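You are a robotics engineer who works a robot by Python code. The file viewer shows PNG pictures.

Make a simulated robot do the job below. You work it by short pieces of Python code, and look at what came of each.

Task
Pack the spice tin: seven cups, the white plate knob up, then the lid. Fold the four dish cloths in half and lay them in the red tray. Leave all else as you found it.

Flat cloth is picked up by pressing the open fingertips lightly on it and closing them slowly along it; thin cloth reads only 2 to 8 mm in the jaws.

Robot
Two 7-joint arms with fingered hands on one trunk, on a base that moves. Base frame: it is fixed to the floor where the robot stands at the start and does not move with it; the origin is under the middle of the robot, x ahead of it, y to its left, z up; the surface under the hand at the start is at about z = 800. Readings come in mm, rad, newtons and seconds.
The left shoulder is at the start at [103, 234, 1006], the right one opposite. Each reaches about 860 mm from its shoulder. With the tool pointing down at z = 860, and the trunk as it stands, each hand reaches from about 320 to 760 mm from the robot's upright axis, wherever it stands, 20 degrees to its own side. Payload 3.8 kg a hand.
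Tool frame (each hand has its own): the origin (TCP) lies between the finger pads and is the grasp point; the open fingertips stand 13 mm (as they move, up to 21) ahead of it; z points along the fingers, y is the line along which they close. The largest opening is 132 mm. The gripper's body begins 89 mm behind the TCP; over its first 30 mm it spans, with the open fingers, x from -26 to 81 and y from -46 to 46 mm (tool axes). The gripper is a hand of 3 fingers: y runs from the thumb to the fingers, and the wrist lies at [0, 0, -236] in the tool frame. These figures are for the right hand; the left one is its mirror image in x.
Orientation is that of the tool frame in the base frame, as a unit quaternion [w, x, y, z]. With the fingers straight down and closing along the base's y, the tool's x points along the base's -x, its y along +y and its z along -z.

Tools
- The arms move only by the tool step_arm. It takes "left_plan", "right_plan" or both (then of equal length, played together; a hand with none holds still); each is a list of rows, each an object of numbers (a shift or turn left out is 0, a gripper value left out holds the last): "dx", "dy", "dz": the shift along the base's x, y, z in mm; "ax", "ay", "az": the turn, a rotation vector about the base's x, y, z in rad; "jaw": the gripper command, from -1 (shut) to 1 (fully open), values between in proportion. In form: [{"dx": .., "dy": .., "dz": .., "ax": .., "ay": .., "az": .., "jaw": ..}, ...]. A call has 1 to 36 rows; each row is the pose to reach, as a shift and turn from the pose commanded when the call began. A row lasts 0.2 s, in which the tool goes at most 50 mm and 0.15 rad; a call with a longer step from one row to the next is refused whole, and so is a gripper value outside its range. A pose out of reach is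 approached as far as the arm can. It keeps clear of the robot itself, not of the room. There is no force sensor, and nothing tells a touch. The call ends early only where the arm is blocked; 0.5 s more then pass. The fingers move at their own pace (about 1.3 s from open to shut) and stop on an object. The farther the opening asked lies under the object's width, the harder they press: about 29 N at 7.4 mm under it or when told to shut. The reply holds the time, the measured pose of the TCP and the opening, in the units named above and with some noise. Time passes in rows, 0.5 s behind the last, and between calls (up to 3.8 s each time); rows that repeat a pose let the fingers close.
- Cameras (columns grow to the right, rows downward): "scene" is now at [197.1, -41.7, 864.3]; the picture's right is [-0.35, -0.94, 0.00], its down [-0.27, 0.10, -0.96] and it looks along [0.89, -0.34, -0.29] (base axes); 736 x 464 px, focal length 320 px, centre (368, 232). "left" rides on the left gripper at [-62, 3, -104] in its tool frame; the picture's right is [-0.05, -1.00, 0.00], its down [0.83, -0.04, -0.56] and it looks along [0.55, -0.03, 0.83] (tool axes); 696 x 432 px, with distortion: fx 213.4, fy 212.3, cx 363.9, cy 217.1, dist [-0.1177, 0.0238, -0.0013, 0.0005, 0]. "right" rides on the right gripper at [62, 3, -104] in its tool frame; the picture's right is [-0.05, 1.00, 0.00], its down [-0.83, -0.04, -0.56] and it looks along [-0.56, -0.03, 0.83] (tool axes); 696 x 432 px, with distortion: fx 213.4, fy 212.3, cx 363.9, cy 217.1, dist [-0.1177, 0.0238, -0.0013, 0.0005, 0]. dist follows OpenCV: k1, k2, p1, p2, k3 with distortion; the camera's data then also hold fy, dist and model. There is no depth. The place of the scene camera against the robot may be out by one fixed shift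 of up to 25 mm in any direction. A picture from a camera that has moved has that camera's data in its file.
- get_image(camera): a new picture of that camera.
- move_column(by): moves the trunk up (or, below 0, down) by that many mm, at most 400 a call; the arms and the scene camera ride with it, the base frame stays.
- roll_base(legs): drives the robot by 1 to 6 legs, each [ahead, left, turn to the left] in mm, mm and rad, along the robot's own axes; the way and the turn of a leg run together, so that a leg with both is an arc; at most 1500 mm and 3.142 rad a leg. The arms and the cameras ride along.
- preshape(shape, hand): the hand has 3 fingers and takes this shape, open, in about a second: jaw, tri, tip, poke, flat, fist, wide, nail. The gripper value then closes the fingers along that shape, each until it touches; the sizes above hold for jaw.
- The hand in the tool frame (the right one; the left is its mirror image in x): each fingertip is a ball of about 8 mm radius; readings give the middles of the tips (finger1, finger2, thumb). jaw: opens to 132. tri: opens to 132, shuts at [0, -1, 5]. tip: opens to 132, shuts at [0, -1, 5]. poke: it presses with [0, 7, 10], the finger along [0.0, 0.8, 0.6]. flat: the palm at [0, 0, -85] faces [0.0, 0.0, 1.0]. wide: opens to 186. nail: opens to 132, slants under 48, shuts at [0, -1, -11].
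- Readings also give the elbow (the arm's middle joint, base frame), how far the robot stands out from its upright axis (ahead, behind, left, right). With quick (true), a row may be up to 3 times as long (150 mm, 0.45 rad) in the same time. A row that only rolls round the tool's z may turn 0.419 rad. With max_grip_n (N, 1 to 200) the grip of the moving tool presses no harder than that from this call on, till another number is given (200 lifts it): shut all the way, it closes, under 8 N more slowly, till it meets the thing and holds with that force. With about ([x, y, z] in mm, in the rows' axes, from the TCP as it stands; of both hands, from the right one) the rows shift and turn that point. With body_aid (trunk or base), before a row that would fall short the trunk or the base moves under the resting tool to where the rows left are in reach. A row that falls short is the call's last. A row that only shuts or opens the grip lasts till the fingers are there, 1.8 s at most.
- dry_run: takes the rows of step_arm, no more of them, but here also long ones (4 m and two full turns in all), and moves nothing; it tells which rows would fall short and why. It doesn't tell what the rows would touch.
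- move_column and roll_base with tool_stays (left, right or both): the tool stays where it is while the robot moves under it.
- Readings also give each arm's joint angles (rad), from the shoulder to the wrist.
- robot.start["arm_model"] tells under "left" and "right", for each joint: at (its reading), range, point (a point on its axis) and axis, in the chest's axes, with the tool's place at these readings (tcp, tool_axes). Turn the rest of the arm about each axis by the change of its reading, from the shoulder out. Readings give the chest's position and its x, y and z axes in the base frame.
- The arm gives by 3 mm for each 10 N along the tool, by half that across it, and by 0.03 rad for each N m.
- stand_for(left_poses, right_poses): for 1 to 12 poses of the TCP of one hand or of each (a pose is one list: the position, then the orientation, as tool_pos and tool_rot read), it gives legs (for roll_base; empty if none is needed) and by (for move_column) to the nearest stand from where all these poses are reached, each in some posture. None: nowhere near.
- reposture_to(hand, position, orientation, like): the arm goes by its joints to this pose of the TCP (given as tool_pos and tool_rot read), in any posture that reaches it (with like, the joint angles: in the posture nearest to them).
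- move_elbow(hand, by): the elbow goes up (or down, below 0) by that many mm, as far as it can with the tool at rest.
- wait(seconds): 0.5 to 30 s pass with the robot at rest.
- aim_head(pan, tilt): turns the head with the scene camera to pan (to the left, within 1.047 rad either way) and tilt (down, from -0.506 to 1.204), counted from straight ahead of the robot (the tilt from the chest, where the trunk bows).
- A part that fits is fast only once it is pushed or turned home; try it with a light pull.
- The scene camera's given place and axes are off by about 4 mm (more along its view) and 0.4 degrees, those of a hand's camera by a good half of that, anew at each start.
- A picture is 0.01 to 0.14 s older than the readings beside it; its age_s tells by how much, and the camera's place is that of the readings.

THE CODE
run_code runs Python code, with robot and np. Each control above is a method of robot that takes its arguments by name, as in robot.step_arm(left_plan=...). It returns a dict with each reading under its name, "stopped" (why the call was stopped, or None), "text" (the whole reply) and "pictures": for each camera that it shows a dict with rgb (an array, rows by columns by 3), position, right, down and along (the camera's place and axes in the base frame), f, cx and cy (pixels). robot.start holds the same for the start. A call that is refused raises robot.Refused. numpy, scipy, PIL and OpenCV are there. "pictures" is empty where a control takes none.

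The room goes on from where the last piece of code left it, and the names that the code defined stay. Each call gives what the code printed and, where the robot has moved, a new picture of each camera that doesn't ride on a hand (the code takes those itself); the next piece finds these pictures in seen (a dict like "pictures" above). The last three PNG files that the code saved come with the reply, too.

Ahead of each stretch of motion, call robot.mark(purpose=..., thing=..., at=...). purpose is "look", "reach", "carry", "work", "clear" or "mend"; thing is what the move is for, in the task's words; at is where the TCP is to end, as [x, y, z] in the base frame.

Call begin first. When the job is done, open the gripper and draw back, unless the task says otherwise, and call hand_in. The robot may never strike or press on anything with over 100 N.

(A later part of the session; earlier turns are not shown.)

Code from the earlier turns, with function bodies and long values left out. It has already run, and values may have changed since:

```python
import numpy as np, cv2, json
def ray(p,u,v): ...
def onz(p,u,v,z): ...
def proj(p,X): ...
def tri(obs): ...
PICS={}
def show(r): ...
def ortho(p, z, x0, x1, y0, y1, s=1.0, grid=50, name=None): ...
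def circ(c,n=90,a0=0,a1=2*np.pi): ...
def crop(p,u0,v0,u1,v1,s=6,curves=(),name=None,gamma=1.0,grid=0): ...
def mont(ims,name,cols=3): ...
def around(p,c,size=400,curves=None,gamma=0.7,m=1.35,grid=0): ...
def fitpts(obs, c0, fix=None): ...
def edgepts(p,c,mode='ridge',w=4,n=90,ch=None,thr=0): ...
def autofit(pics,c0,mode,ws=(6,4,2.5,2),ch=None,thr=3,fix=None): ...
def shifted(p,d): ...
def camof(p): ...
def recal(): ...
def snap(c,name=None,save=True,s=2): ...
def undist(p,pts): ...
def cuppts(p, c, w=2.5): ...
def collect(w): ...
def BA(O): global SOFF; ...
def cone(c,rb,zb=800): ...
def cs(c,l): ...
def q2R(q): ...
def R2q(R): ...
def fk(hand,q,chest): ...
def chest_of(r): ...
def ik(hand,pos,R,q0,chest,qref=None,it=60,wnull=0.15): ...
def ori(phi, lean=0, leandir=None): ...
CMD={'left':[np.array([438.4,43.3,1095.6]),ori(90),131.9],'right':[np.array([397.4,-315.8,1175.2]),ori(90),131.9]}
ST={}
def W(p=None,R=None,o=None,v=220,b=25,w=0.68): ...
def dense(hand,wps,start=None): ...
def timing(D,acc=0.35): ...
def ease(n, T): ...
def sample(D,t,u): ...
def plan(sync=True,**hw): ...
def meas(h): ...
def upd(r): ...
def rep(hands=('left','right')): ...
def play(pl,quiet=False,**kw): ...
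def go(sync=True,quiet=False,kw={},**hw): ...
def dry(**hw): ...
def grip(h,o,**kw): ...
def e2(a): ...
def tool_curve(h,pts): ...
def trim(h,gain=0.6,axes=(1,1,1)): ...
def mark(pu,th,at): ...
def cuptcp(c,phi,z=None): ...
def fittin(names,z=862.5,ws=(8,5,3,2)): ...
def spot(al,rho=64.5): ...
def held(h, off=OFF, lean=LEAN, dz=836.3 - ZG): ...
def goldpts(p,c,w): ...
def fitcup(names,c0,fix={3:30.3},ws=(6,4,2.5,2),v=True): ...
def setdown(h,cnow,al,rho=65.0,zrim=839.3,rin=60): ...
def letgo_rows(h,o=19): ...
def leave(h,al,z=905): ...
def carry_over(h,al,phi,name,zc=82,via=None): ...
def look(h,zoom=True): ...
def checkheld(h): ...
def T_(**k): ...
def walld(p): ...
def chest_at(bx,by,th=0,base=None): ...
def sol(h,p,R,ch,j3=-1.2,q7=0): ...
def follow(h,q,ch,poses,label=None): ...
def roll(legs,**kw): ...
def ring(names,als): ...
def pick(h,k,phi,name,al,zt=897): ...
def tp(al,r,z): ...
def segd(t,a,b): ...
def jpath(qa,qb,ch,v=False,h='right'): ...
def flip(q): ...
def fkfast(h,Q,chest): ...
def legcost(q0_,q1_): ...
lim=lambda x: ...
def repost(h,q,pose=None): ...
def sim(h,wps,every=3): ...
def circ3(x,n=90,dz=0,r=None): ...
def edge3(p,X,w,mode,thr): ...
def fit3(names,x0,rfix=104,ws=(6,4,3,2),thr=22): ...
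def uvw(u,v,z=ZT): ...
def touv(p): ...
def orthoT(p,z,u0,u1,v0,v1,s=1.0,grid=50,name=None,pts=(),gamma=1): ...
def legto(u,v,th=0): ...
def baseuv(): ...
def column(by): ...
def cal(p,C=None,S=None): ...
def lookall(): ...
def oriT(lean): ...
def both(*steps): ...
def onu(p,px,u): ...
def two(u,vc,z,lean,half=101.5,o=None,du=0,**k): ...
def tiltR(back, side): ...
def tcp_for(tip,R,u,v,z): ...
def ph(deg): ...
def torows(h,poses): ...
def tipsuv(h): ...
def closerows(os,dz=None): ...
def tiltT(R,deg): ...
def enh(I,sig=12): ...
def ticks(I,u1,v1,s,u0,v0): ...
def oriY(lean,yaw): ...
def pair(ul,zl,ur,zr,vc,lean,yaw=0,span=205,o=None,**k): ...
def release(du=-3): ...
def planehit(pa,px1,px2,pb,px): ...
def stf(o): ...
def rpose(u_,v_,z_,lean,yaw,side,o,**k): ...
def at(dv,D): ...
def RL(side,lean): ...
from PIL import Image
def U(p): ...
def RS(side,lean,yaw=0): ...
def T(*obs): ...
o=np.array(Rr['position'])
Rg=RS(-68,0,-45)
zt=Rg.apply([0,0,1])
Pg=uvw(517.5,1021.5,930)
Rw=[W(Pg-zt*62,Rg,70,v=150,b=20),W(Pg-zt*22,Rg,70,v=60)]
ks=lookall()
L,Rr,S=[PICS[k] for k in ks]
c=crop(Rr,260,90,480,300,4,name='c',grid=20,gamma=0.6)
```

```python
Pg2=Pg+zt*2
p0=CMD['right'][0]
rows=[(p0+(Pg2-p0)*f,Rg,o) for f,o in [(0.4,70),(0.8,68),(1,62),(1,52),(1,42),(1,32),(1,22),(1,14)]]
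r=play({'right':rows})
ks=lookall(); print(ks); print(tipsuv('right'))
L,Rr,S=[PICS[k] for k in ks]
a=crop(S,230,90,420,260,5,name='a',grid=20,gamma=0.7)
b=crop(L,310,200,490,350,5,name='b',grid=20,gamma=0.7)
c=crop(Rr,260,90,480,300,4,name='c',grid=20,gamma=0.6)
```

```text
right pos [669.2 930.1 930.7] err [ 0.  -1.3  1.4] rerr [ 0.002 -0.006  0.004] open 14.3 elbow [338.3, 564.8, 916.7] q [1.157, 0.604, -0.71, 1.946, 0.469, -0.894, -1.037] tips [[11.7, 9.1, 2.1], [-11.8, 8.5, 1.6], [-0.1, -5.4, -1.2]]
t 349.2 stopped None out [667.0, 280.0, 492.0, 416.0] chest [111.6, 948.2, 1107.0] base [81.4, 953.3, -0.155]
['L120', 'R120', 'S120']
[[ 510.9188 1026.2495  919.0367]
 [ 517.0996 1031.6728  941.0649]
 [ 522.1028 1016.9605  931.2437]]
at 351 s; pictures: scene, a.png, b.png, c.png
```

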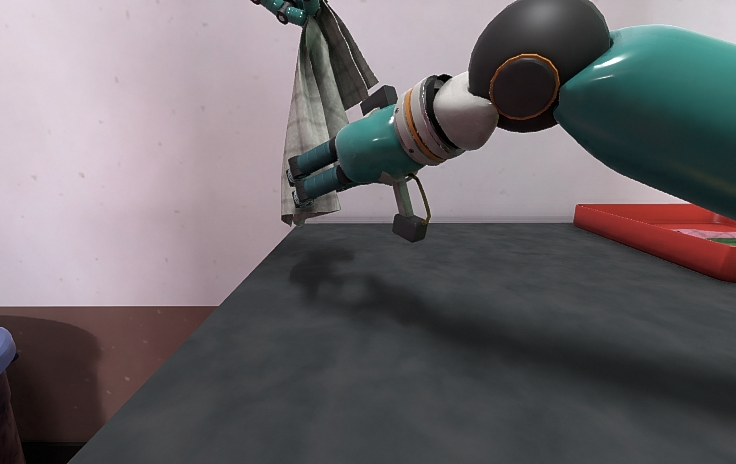

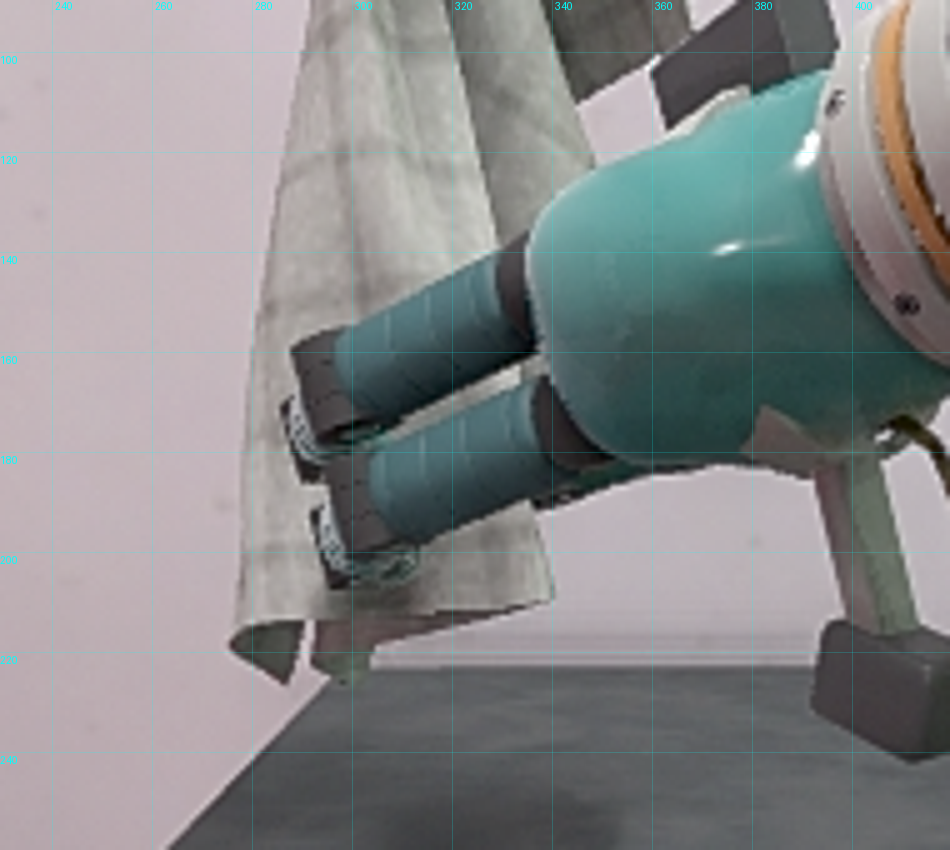

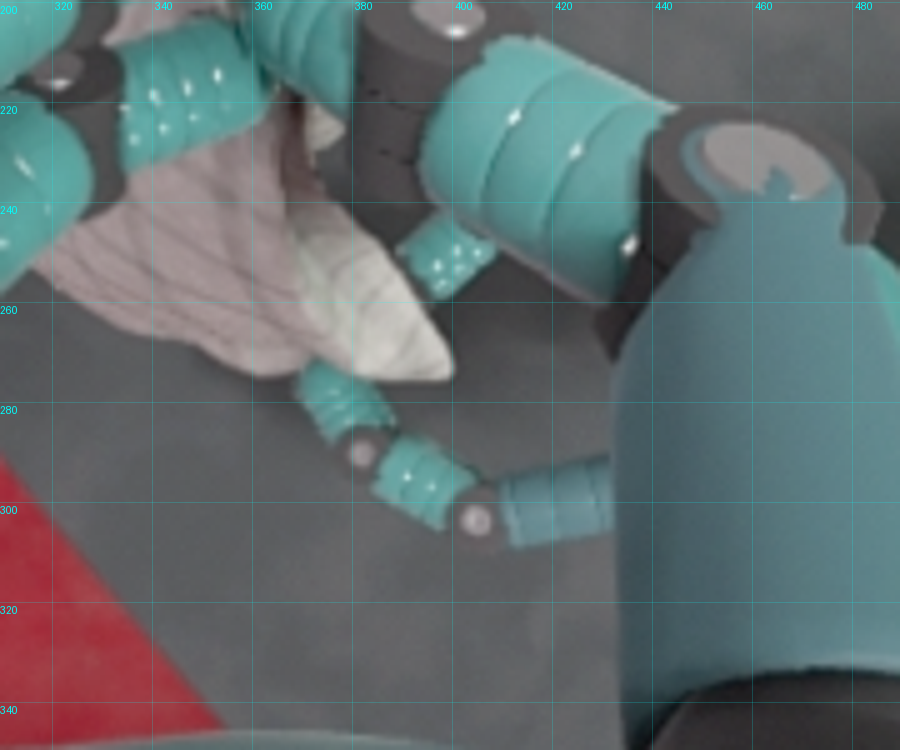

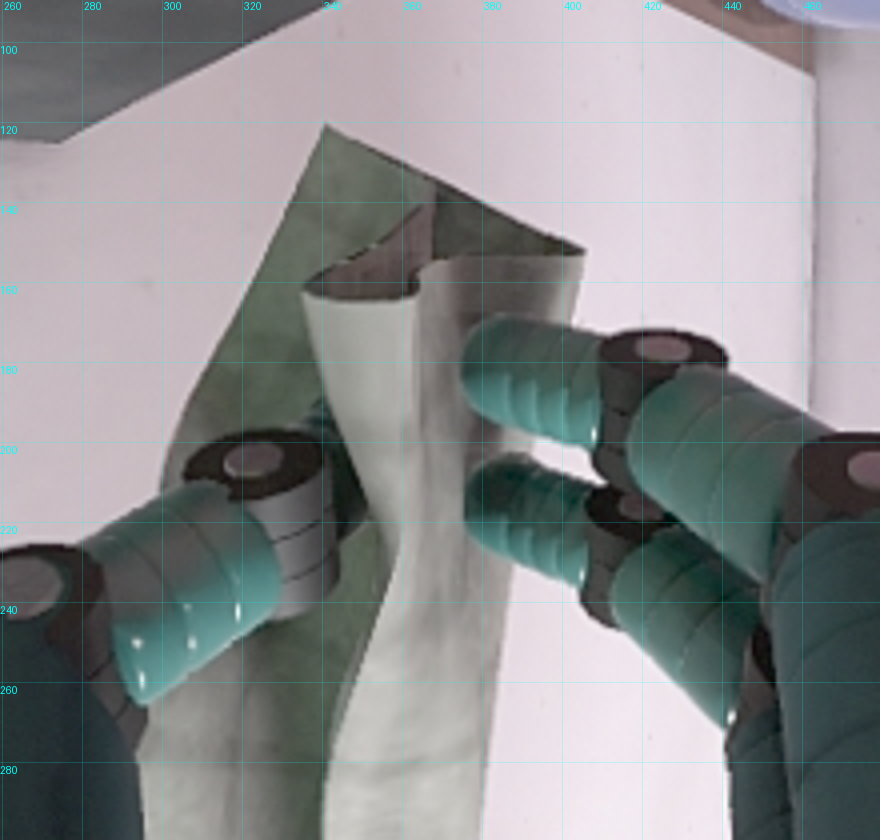

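```python
p0=CMD['right'][0]
r=play({'right':[(p0,Rg,8),(p0,Rg,4),(p0,Rg,1.5)]})
ks=lookall(); print(ks); print(tipsuv('right'),tipsuv('left'))
L,Rr,S=[PICS[k] for k in ks]
b=crop(L,310,200,490,350,5,name='b',grid=20,gamma=0.7)
c=crop(Rr,290,100,440,270,6,name='c',grid=20,gamma=0.6)
print(np.linalg.norm(meas('left')[0]-meas('right')[0]))
```

```text
right pos [670.7 931.8 930. ] err [1.5 0.4 0.7] rerr [ 0.002 -0.006  0.004] open 5.0 elbow [335.9, 565.6, 917.9] q [1.157, 0.604, -0.71, 1.946, 0.469, -0.892, -1.037] tips [[11.9, 7.0, 2.9], [-12.3, 6.6, 2.9], [-0.1, -4.0, 1.3]]
t 353.4 stopped None out [667.0, 280.0, 492.0, 416.0] chest [111.6, 948.2, 1106.9] base [81.4, 953.3, -0.155]
['L121', 'R121', 'S121']
[[ 514.1039 1027.1546  917.8589]
 [ 520.6516 1033.2324  940.353 ]
 [ 523.9693 1021.5045  929.6195]] [[ 580.4371 1029.6187 1132.5076]
 [ 568.6243 1039.6584 1113.6643]
 [ 565.1312 1027.2386 1125.7753]]
201.83909433011243
at 355 s; pictures: scene, b.png, c.png
```

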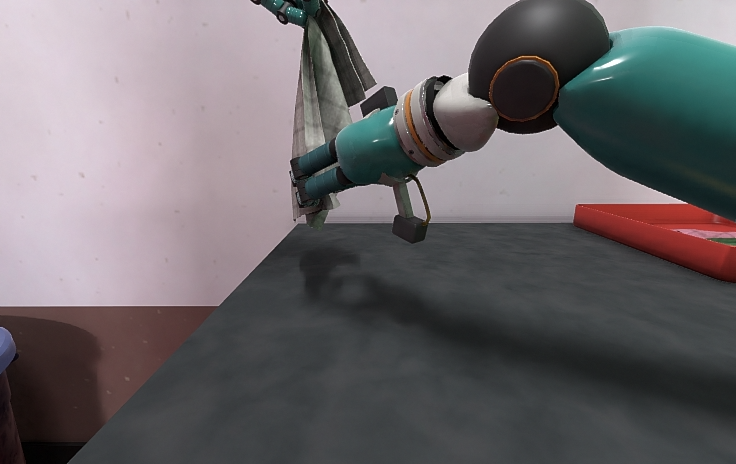

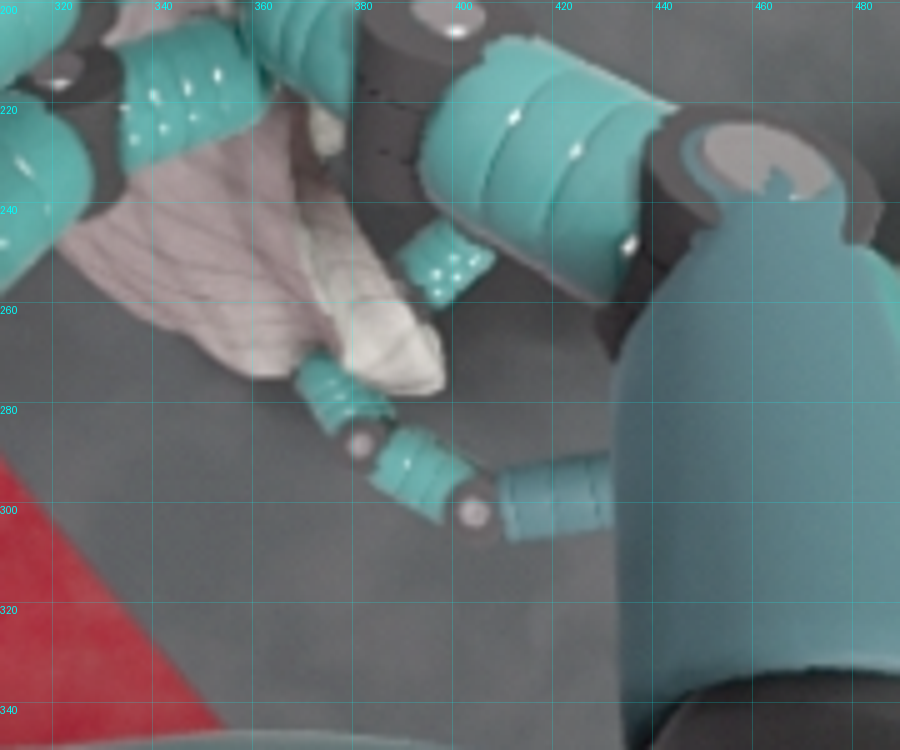

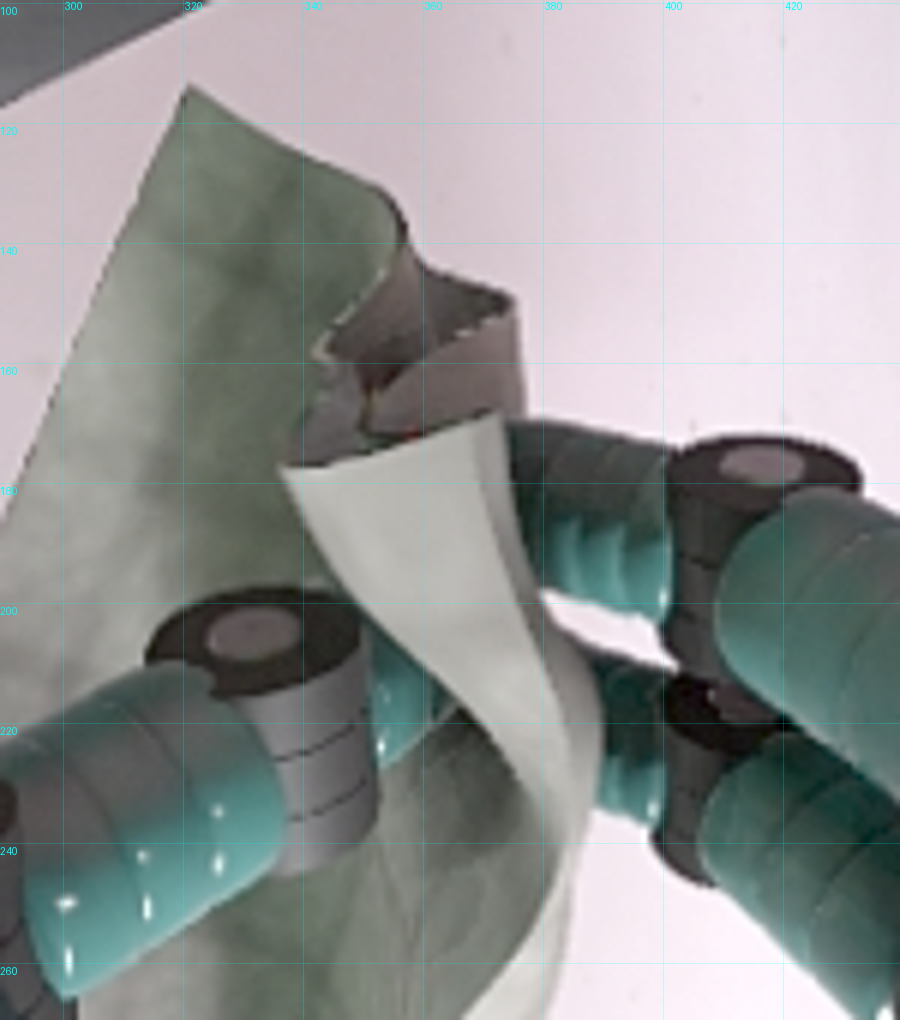

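```python
from scipy.interpolate import PchipInterpolator as PC
fs=[0,0.35,0.7,1]
pl0=CMD['left'][0]; pr0=CMD['right'][0]
l0=np.r_[touv(pl0),pl0[2]]; r0=np.r_[touv(pr0),pr0[2]]; d0=l0-r0; sp0=np.linalg.norm(d0)
Lp=PC(fs,[l0,[568,1036,1130],[574,1048,1090],[587,1053,1010]])
Dp=PC(fs,[d0/sp0,np.array([35,50,185])/195,np.array([15,150,125])/196,[0,1,0]])
Sp=PC(fs,[sp0,196,196,198])
La=PC(fs,[[-50,5,-130],[-45,8,-76],[-28,18,-26],[0,28,0]]); Ra=PC(fs,[[-68,0,-45],[-62,5,-25],[-36,16,-8],[0,28,0]])
N=20; t=np.arange(1,N+1)/N; t=np.interp(t,[0,.1,.9,1],[0,.06,.94,1])
pl={'left':[],'right':[]}
for f_ in t:
    l=Lp(f_); d=Dp(f_); d=d/np.linalg.norm(d)*Sp(f_); r_=l-d
    pl['left'].append((uvw(*l),RS(*La(f_)),1.5)); pl['right'].append((uvw(*r_),RS(*Ra(f_)),1.5))
for h in pl:
    P=[CMD[h]]+pl[h]; print(h,max((a[1]*b[1].inv()).magnitude() for a,b in zip(P[1:],P)),max(np.linalg.norm(a[0]-b[0]) for a,b in zip(P[1:],P)))
print([l for l in robot.dry_run(**{h+'_plan':torows(h,v) for h,v in pl.items()})['text'].split('\n') if 'fingertips at' not in l])
```

```text
left 0.14719585805793553 17.131901386851546
right 0.1324048869700871 17.29808077300491
['every row is in reach']
at 355 s; pictures: scene
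```

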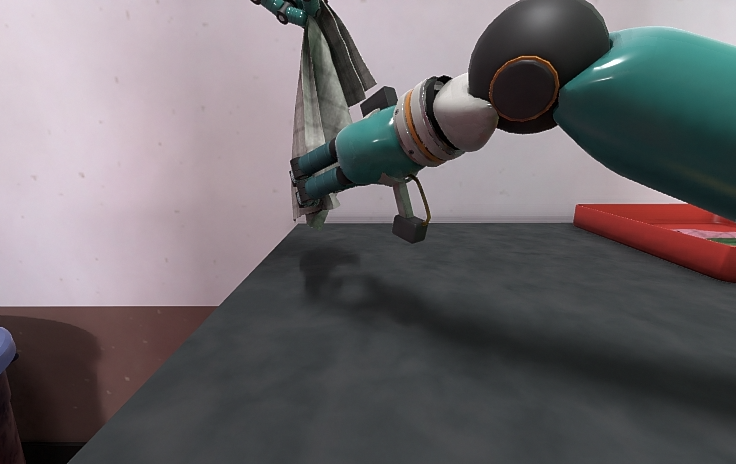

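```python
mark('carry','white dish cloth',uvw(587,954,1010))
r=play(pl)
ks=lookall(); print(ks)
L,Rr,S=[PICS[k] for k in ks]
mont([Image.fromarray(PICS[k]['rgb']) for k in ks],'m2',2)
a=crop(S,250,110,500,290,4,name='a',grid=20,gamma=0.7)
```

```text
left pos [ 740.8  951.4 1010.4] err [-0.4  0.6  0.4] rerr [ 0.002  0.018 -0.005] open 4.2 elbow [473.9, 1213.2, 1282.6] q [2.443, 0.88, -1.916, 1.48, -1.421, 1.061, 1.073] tips [[-12.3, 7.4, 4.1], [11.4, 6.4, 3.5], [-0.1, -5.1, 0.7]]
right pos [ 711.1  755.  1011.2] err [ 0.2 -0.1  1.2] rerr [-0.002 -0.002  0.004] open 4.9 elbow [401.3, 555.1, 1162.0] q [1.958, 0.874, -1.14, 1.503, 1.251, -1.518, -2.093] tips [[11.9, 7.0, 2.9], [-12.3, 6.6, 2.9], [-0.1, -4.0, 1.3]]
t 359.0 stopped None out [686.0, 280.0, 394.0, 414.0] chest [111.7, 949.4, 1106.2] base [81.4, 953.3, -0.155]
['L122', 'R122', 'S122']
at 360 s; pictures: scene, m2.png, a.png
```

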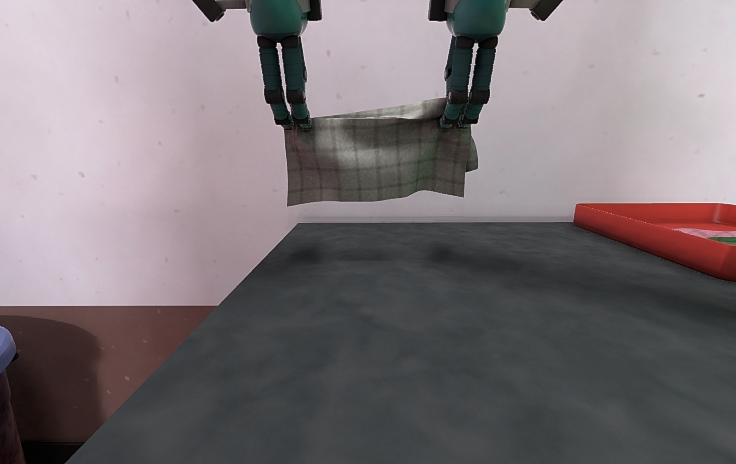

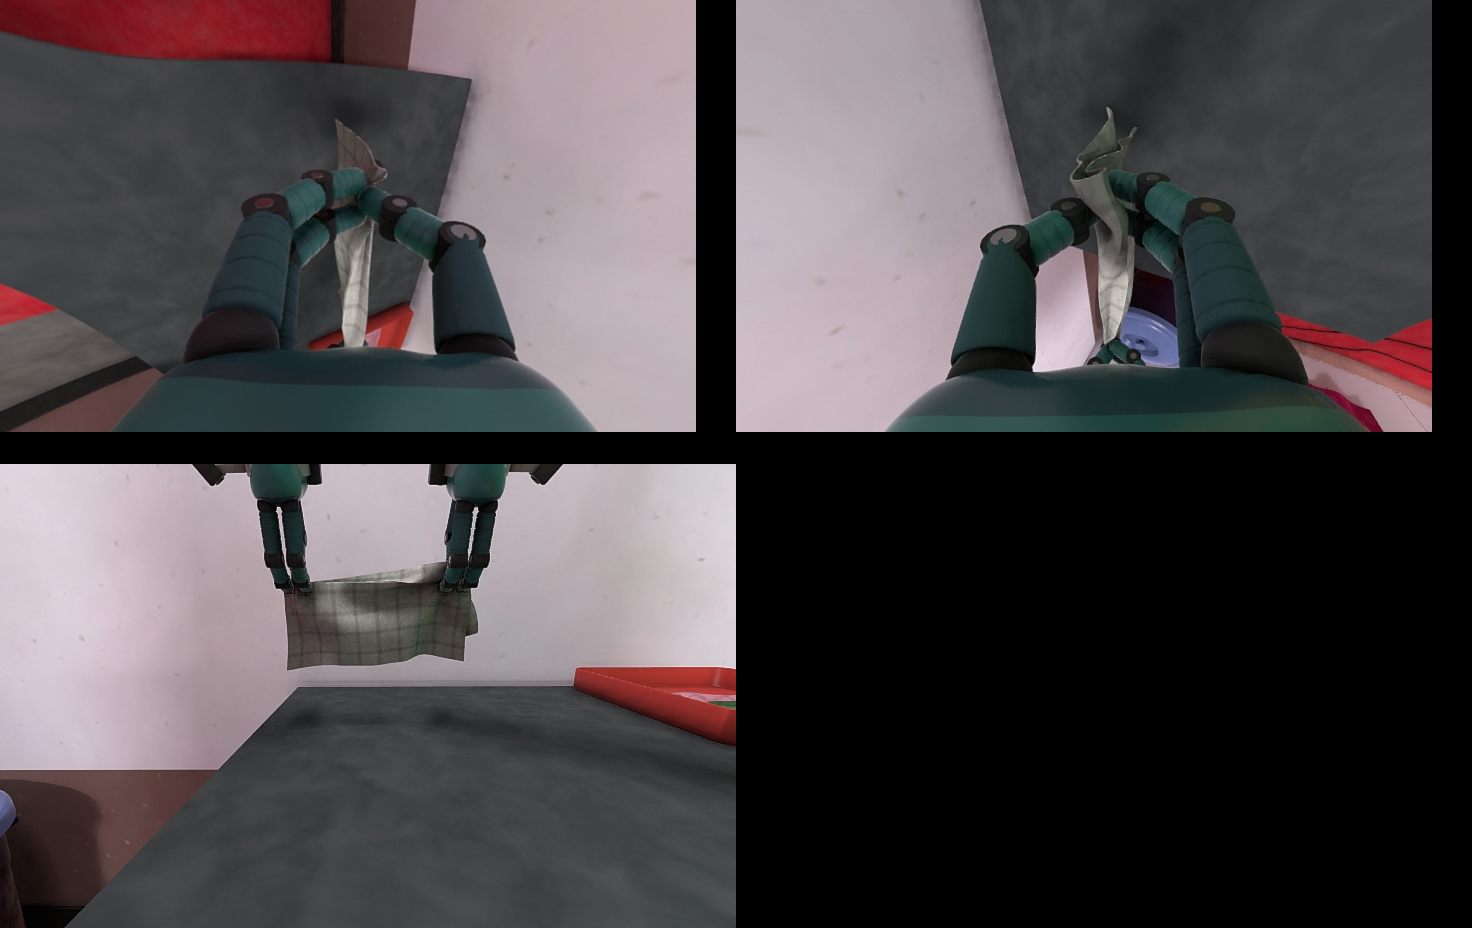

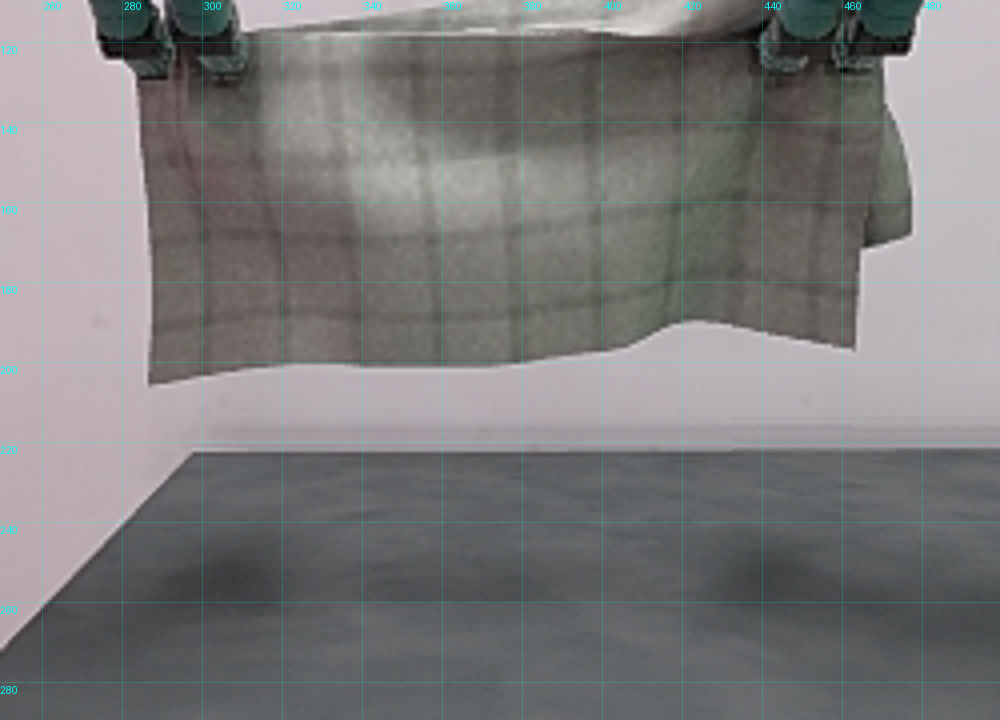

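```python
ks=lookall(); print(ks)
L,Rr,S=[PICS[k] for k in ks]
b=crop(L,310,100,420,220,7,name='b',grid=10,gamma=0.7)
c=crop(Rr,320,95,430,260,6,name='c',grid=10,gamma=0.6)
a=crop(S,270,80,490,220,6,name='a',grid=10,gamma=0.7)
```

```text
['L123', 'R123', 'S123']
at 360 s; pictures: b.png, c.png, a.png
```

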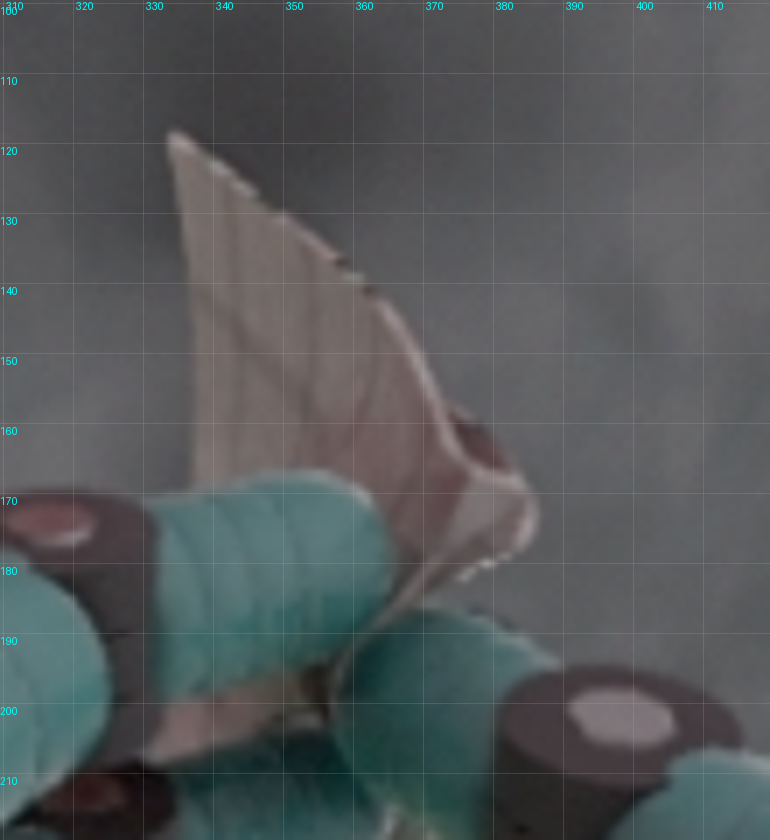

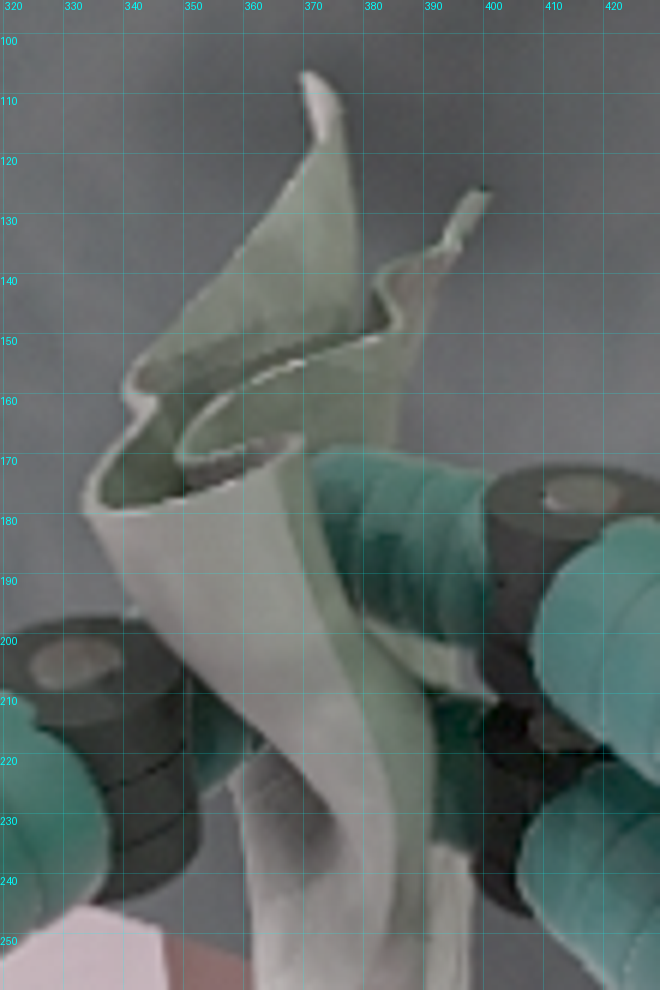

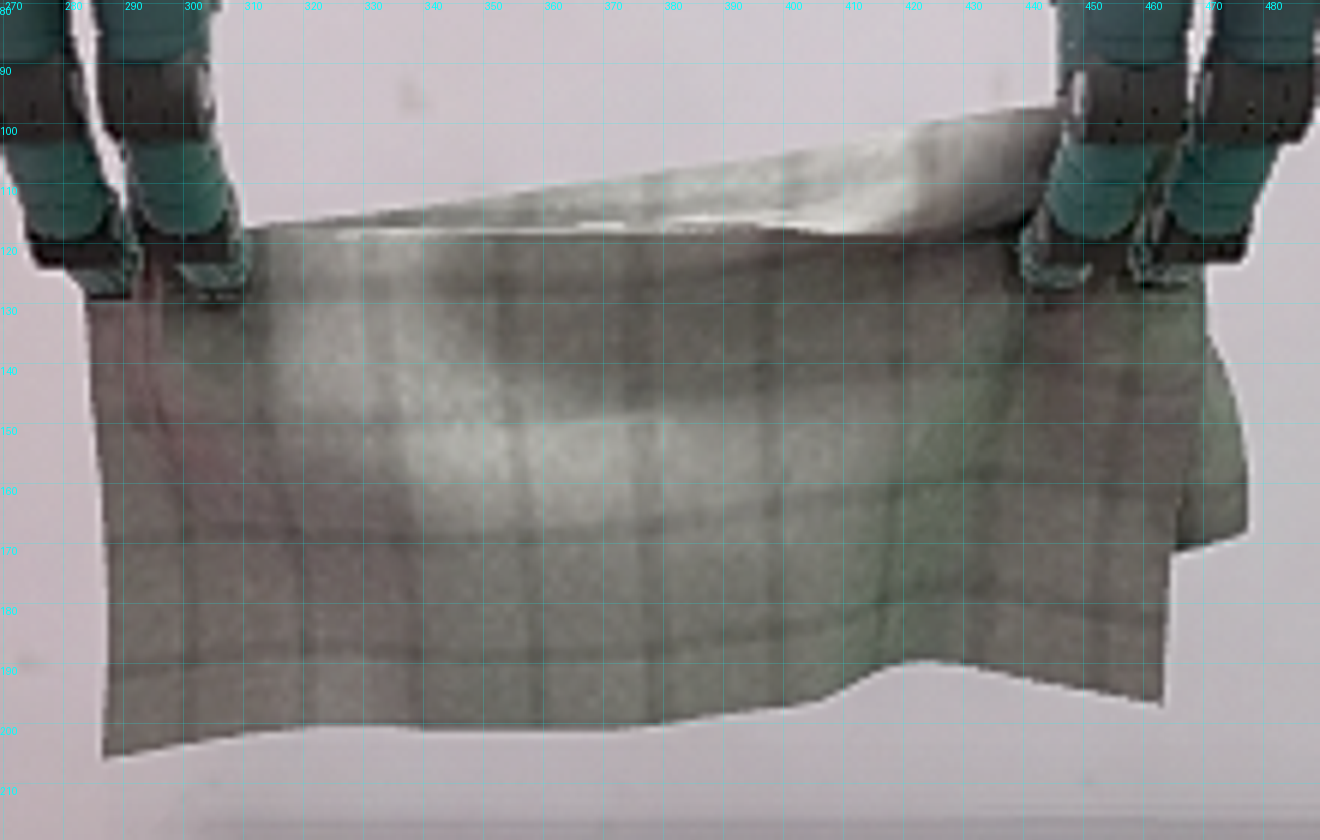

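```python
print('near L',T((S,286.5,206),(L,334,118.5)))
print('near R',T((S,463,197.3),(Rr,400,126.5)))
print('far R',T((S,477.3,168),(Rr,370,106.5)))
print('fin',T((S,446,97),(Rr,386,240)))
print(baseuv())
```

```text
near L (array([ 611., 1081.,  889.]), array([0.9, 0.9]))
near R (array([606., 832., 901.]), array([0.9, 0.9]))
far R (array([617., 811., 941.]), array([0.3, 0.3]))
fin (array([ 570.,  868., 1024.]), array([3.5, 3.5]))
[-65.4 954.5  -0.1]
at 360 s; pictures: none, as the robot has not moved
```

```python
for ahead,z,lean in [(730,930,28),(745,915,28),(745,880,20),(745,880,28),(760,915,35),(760,880,28),(730,880,12),(720,860,10)]:
    u=-65+ahead; print(ahead,z,lean,end=': ')
    dry(**both(pair(u,z,u,z,954,lean,0,span=198)))
print(ST['trunk travel left (down, up)'],ST['stands out'])
```

```text
730 930 28: 4 rows: every row is in reach
745 915 28: 4 rows: every row is in reach
745 880 20: 5 rows: every row is in reach
745 880 28: 5 rows: every row is in reach
760 915 35: 5 rows: every row is in reach
760 880 28: 5 rows: every row is in reach
730 880 12: 5 rows: every row is in reach
720 860 10: 5 rows: every row is in reach
[-405.0, 76.0] [686.0, 280.0, 394.0, 414.0]
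at 360 s; pictures: scene
```

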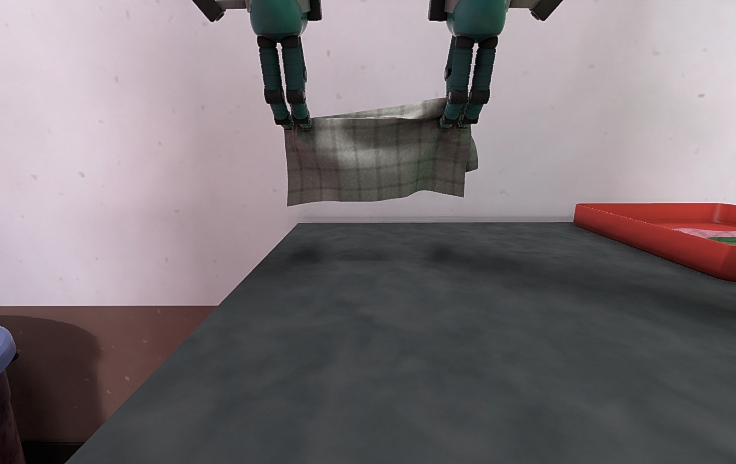

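```python
b=baseuv()
mark('carry','white dish cloth',uvw(744,338,1010))
r=roll([[0,-250,0],[float(92-b[0]), float(338-(b[1]-250)), float(-np.radians(b[2]))]])
print(baseuv(),{h:U(meas(h)[0]) for h in('left','right')})
ks=lookall(); print(ks)
L,Rr,S=[PICS[k] for k in ks]
mont([Image.fromarray(PICS[k]['rgb']) for k in ks],'m2',2)
```

```text
left pos [ 803.2  320.9 1010. ] err [0. 0. 0.] rerr [ 0.004  0.017 -0.   ] open 2.7 elbow [533.3, 578.7, 1278.0] q [2.443, 0.878, -1.916, 1.48, -1.421, 1.063, 1.07] tips [[-11.7, 8.0, 4.0], [11.6, 6.2, 3.7], [0.3, -4.6, 1.9]]
right pos [ 774.6  122.9 1010.6] err [0.  0.  0.3] rerr [-0.    -0.003  0.   ] open 4.9 elbow [470.1, -77.3, 1157.3] q [1.958, 0.874, -1.14, 1.503, 1.251, -1.517, -2.091] tips [[11.9, 7.0, 2.9], [-12.3, 6.6, 2.9], [-0.1, -4.0, 1.3]]
t 366.4 stopped None out [686.0, 280.0, 393.0, 414.0] chest [173.1, 314.4, 1106.3] base [142.6, 317.7, -0.149]
[ 92.3 335.8   0.3] {'left': array([ 745.,  440., 1010.]), 'right': array([ 747.,  240., 1011.])}
['L124', 'R124', 'S124']
at 367 s; pictures: scene, m2.png
```

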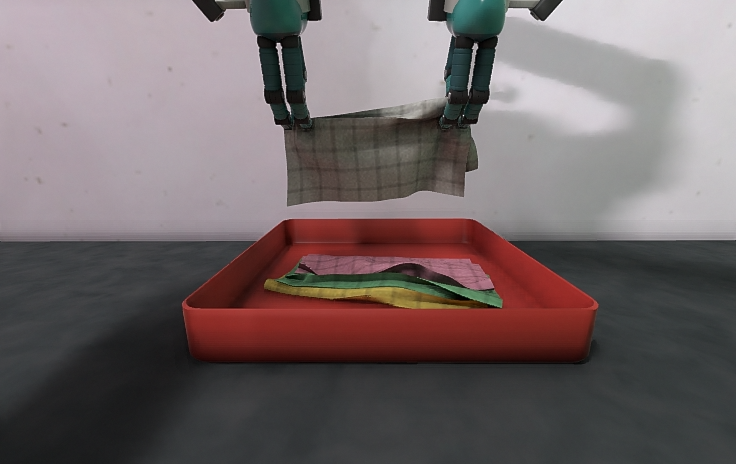

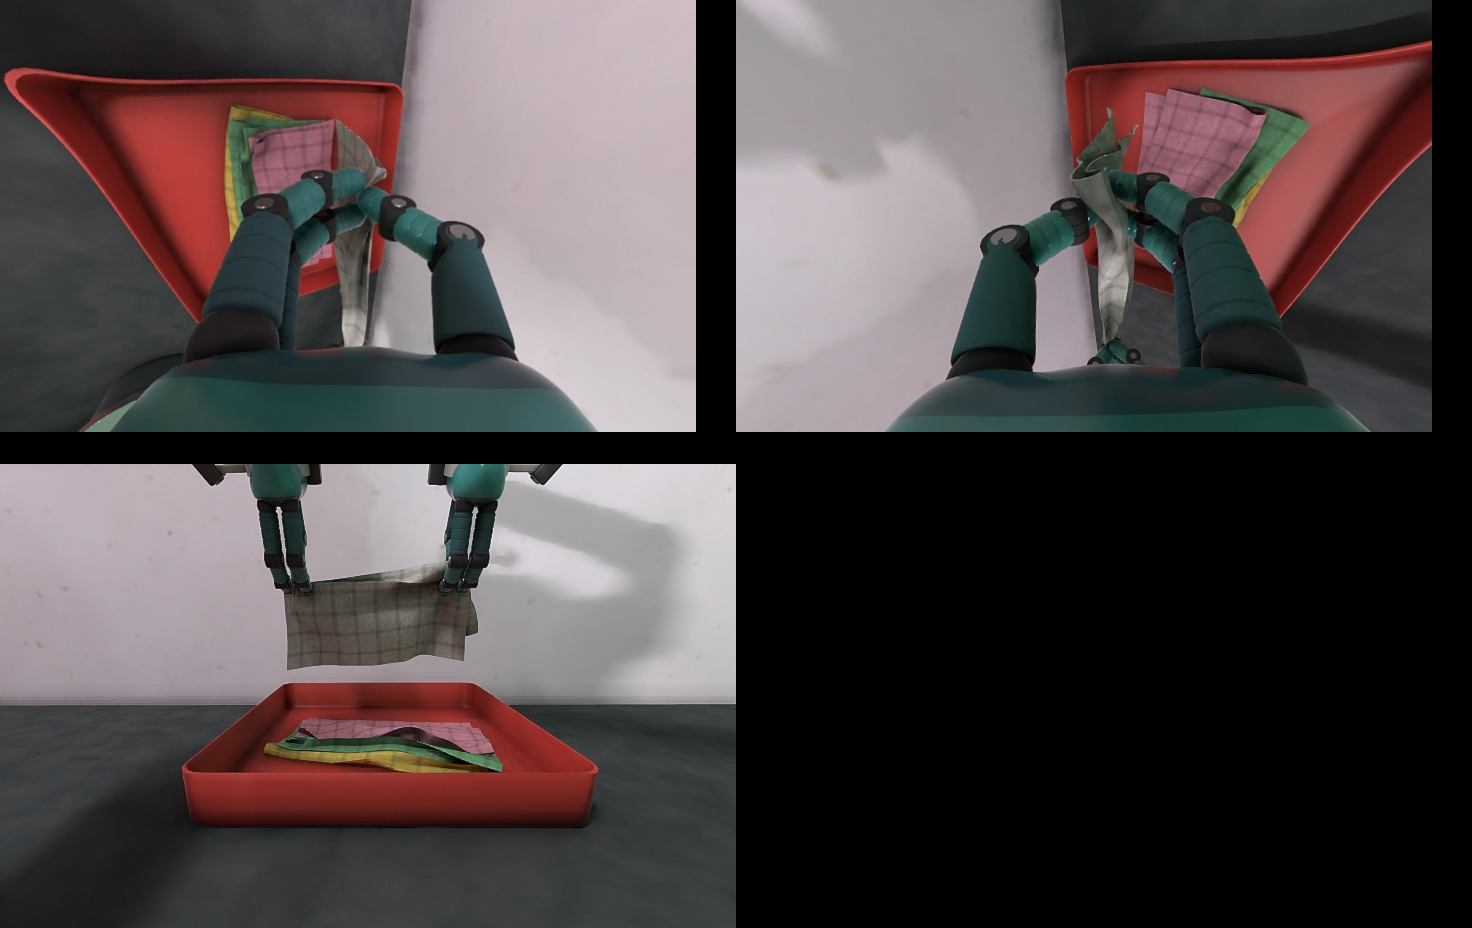

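```python
a=crop(S,260,170,500,280,6,name='a',grid=10,gamma=0.7)
b=crop(L,300,65,420,185,7,name='b',grid=10,gamma=0.7)
c=crop(Rr,320,50,460,190,6,name='c',grid=10,gamma=0.7)
```

```text
at 367 s; pictures: a.png, b.png, c.png
```

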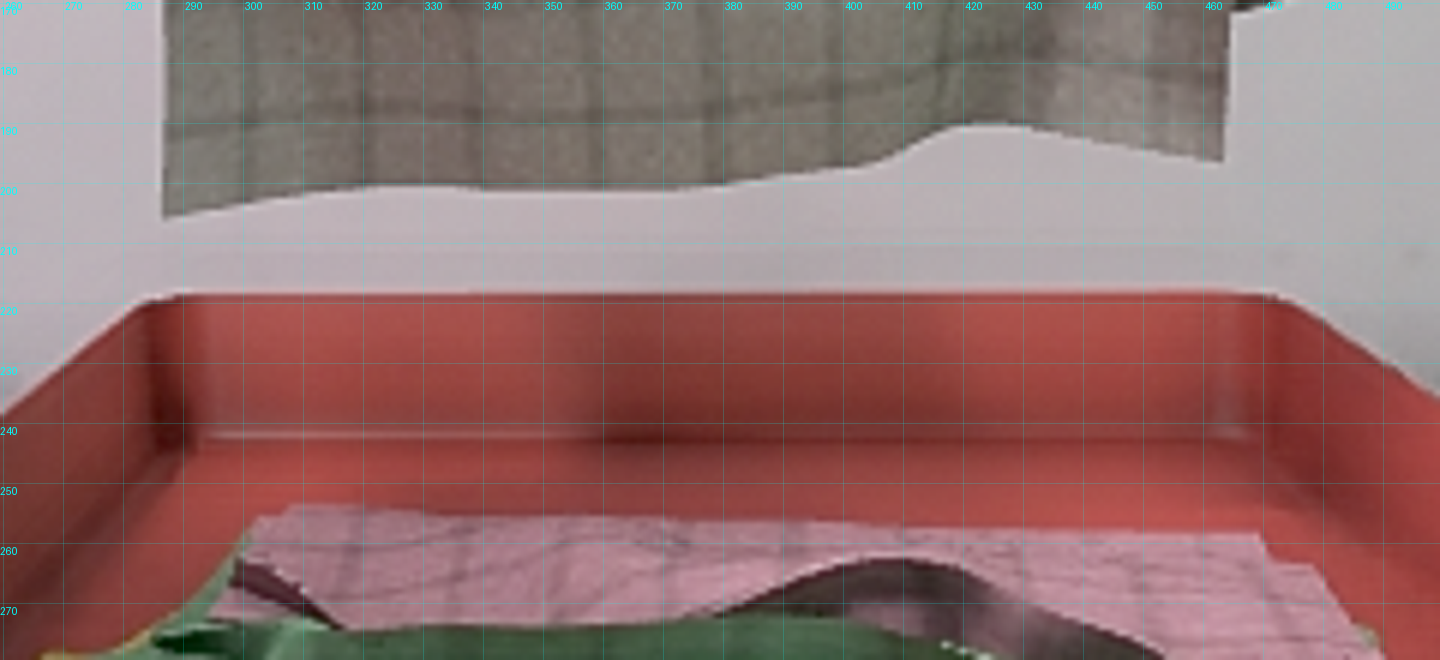

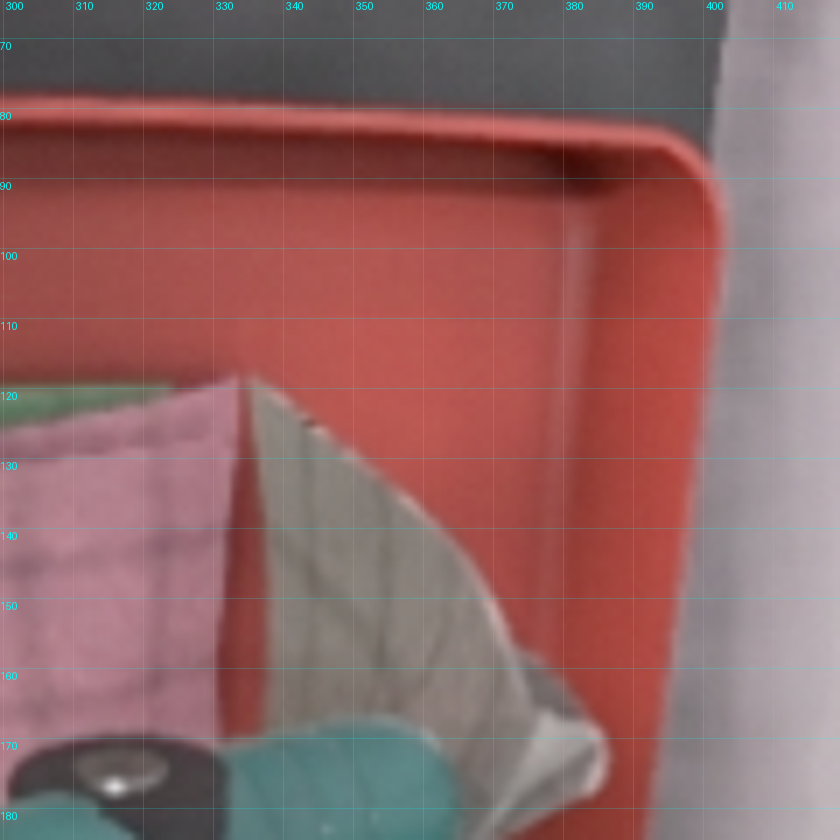

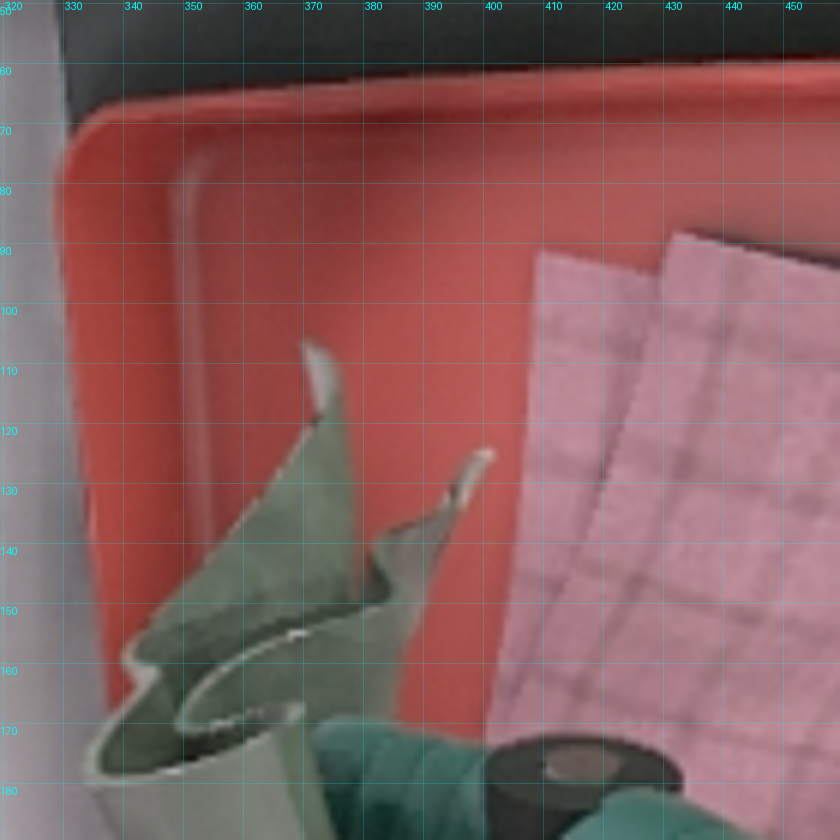

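```python
print('near L',T((S,286.5,206),(L,335.5,118.5)))
print('near R',T((S,463.3,196.7),(Rr,401,124.7)))
print('far R',T((S,477.3,168),(Rr,370,106.5)))
for p in [(379,100),(384,100),(375.5,150),(380,150),(360,92.3)]: print('L floor',p,U(onz(L,*p,802)))
for p in [(402.8,105),(397,150),(360,83.5)]: print('L rim',p,U(onz(L,*p,849)))
for p in [(352.5,90),(348,90),(354.5,130),(350,130),(380,73)]: print('R floor',p,U(onz(Rr,*p,802)))
for p in [(328.8,90),(333,130),(380,64.5)]: print('R rim',p,U(onz(Rr,*p,849)))
print('pink',T((S,307.5,253.5),(L,333.5,118)),T((S,469,258.3),(Rr,409,91.3)),T((S,478,263.5),(Rr,431.5,88)))
print(CMD['left'][0],U(CMD['left'][0]),U(CMD['right'][0]),(CMD['left'][1]*oriY(28,0).inv()).as_rotvec(),(CMD['right'][1]*oriY(28,0).inv()).as_rotvec())
```

```text
near L (array([772., 467., 888.]), array([0.7, 0.7]))
near R (array([765., 217., 902.]), array([0.5, 0.5]))
far R (array([777., 198., 941.]), array([0.7, 0.7]))
L floor (379, 100) [871. 479. 802.]
L floor (384, 100) [880. 479. 802.]
L floor (375.5, 150) [872. 404. 802.]
L floor (380, 150) [881. 403. 802.]
L floor (360, 92.3) [840. 489. 802.]
L rim (402.8, 105) [881. 478. 849.]
L rim (397, 150) [880. 416. 849.]
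L rim (360, 83.5) [816. 500. 849.]
R floor (352.5, 90) [874. 192. 802.]
R floor (348, 90) [882. 192. 802.]
R floor (354.5, 130) [875. 249. 802.]
R floor (350, 130) [884. 249. 802.]
R floor (380, 73) [831. 172. 802.]
R rim (328.8, 90) [882. 189. 849.]
R rim (333, 130) [882. 240. 849.]
R rim (380, 64.5) [810. 165. 849.]
pink (array([801., 451., 806.]), array([4.9, 4.9])) (array([790., 194., 802.]), array([0.3, 0.3])) (array([761., 190., 804.]), array([0.4, 0.4]))
[ 803.2  320.9 1010. ] [ 745.  440. 1010.] [ 747.  240. 1010.] [ 0.     0.    -0.002] [ 0.     -0.      0.0077]
at 367 s; pictures: none, as the robot has not moved
```

```python
P1=both(pair(836,985,838,965,338,28,0,span=198,v=130,b=20), pair(840,925,843,911,338,28,0,span=198,v=80,b=6), pair(824,912,818,893,338,25,0,span=198,v=60))
dry(**P1)
pl=plan(**P1)
for a,b in zip(pl['left'],pl['right']): print(U(a[0]),U(b[0]),round(np.linalg.norm(a[0]-b[0])))
dry(**both(pair(836,985,838,965,338,28,0,span=198), pair(840,925,843,911,338,28,0,span=198), pair(824,912,818,893,338,25,0,span=198),pair(832,900,836,868,338,22,0,span=198),pair(805,875,820,852,338,20,0,span=198),pair(766,830,798,826,338,16,0,span=198)))
```

```text
11 rows: every row is in reach
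[ 758.  439. 1006.] [ 760.  240. 1004.] 200
[ 780.  439. 1000.] [782. 240. 993.] 199
[802. 438. 994.] [805. 240. 981.] 199
[824. 437. 988.] [827. 240. 970.] 198
[835. 437. 975.] [838. 239. 955.] 198
[838. 437. 961.] [840. 239. 940.] 198
[839. 437. 947.] [842. 239. 925.] 199
[839. 437. 933.] [841. 239. 910.] 199
[836. 437. 922.] [832. 239. 903.] 198
[828. 437. 915.] [823. 239. 896.] 198
[824. 436. 912.] [818. 240. 893.] 198
8 rows: every row is in reach
at 367 s; pictures: scene
```

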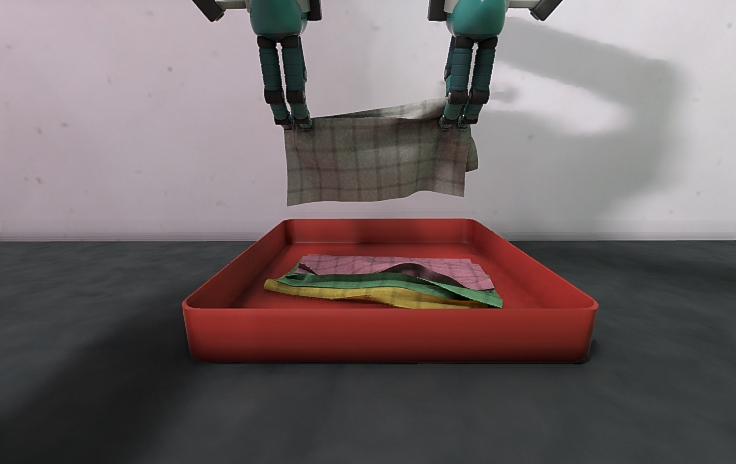

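```python
P1=both(pair(814,960,816,944,338,28,0,span=198,v=130,b=20), pair(841,926,844,912,338,28,0,span=198,v=60,b=3), pair(824,912,818,893,338,25,0,span=198,v=55))
mark('carry','white dish cloth',uvw(782,338,828))
r=go(**P1)
def view():
    global L,Rr,S
    ks=lookall(); print(ks); L,Rr,S=[PICS[k] for k in ks]
    a=crop(S,270,150,500,290,6,name='a',grid=10,gamma=0.7)
    b=crop(L,230,50,460,300,4,name='b',grid=20,gamma=0.7)
    c=crop(Rr,260,40,490,290,4,name='c',grid=20,gamma=0.7)
view()
```

```text
left pos [880.7 304.6 911.4] err [-0.4 -0.7 -0.6] rerr [ 0.006  0.02  -0.002] open 2.7 elbow [571.1, 518.5, 1186.0] q [2.171, 0.632, -1.862, 0.969, -1.367, 1.014, 0.792] tips [[-11.7, 8.0, 4.0], [11.6, 6.2, 3.7], [0.3, -4.6, 1.9]]
right pos [844.7 111.4 893.2] err [-0.3 -0.1  0.2] rerr [-0.002  0.001  0.001] open 4.9 elbow [491.8, -30.4, 1099.7] q [1.829, 0.663, -1.189, 1.075, 1.173, -1.307, -2.299] tips [[11.9, 7.0, 2.9], [-12.3, 6.6, 2.9], [-0.1, -4.0, 1.3]]
t 369.9 stopped None out [768.0, 280.0, 338.0, 364.0] chest [173.2, 314.3, 1106.3] base [142.6, 317.5, -0.149]
['L125', 'R125', 'S125']
at 370 s; pictures: scene, a.png, b.png, c.png
```

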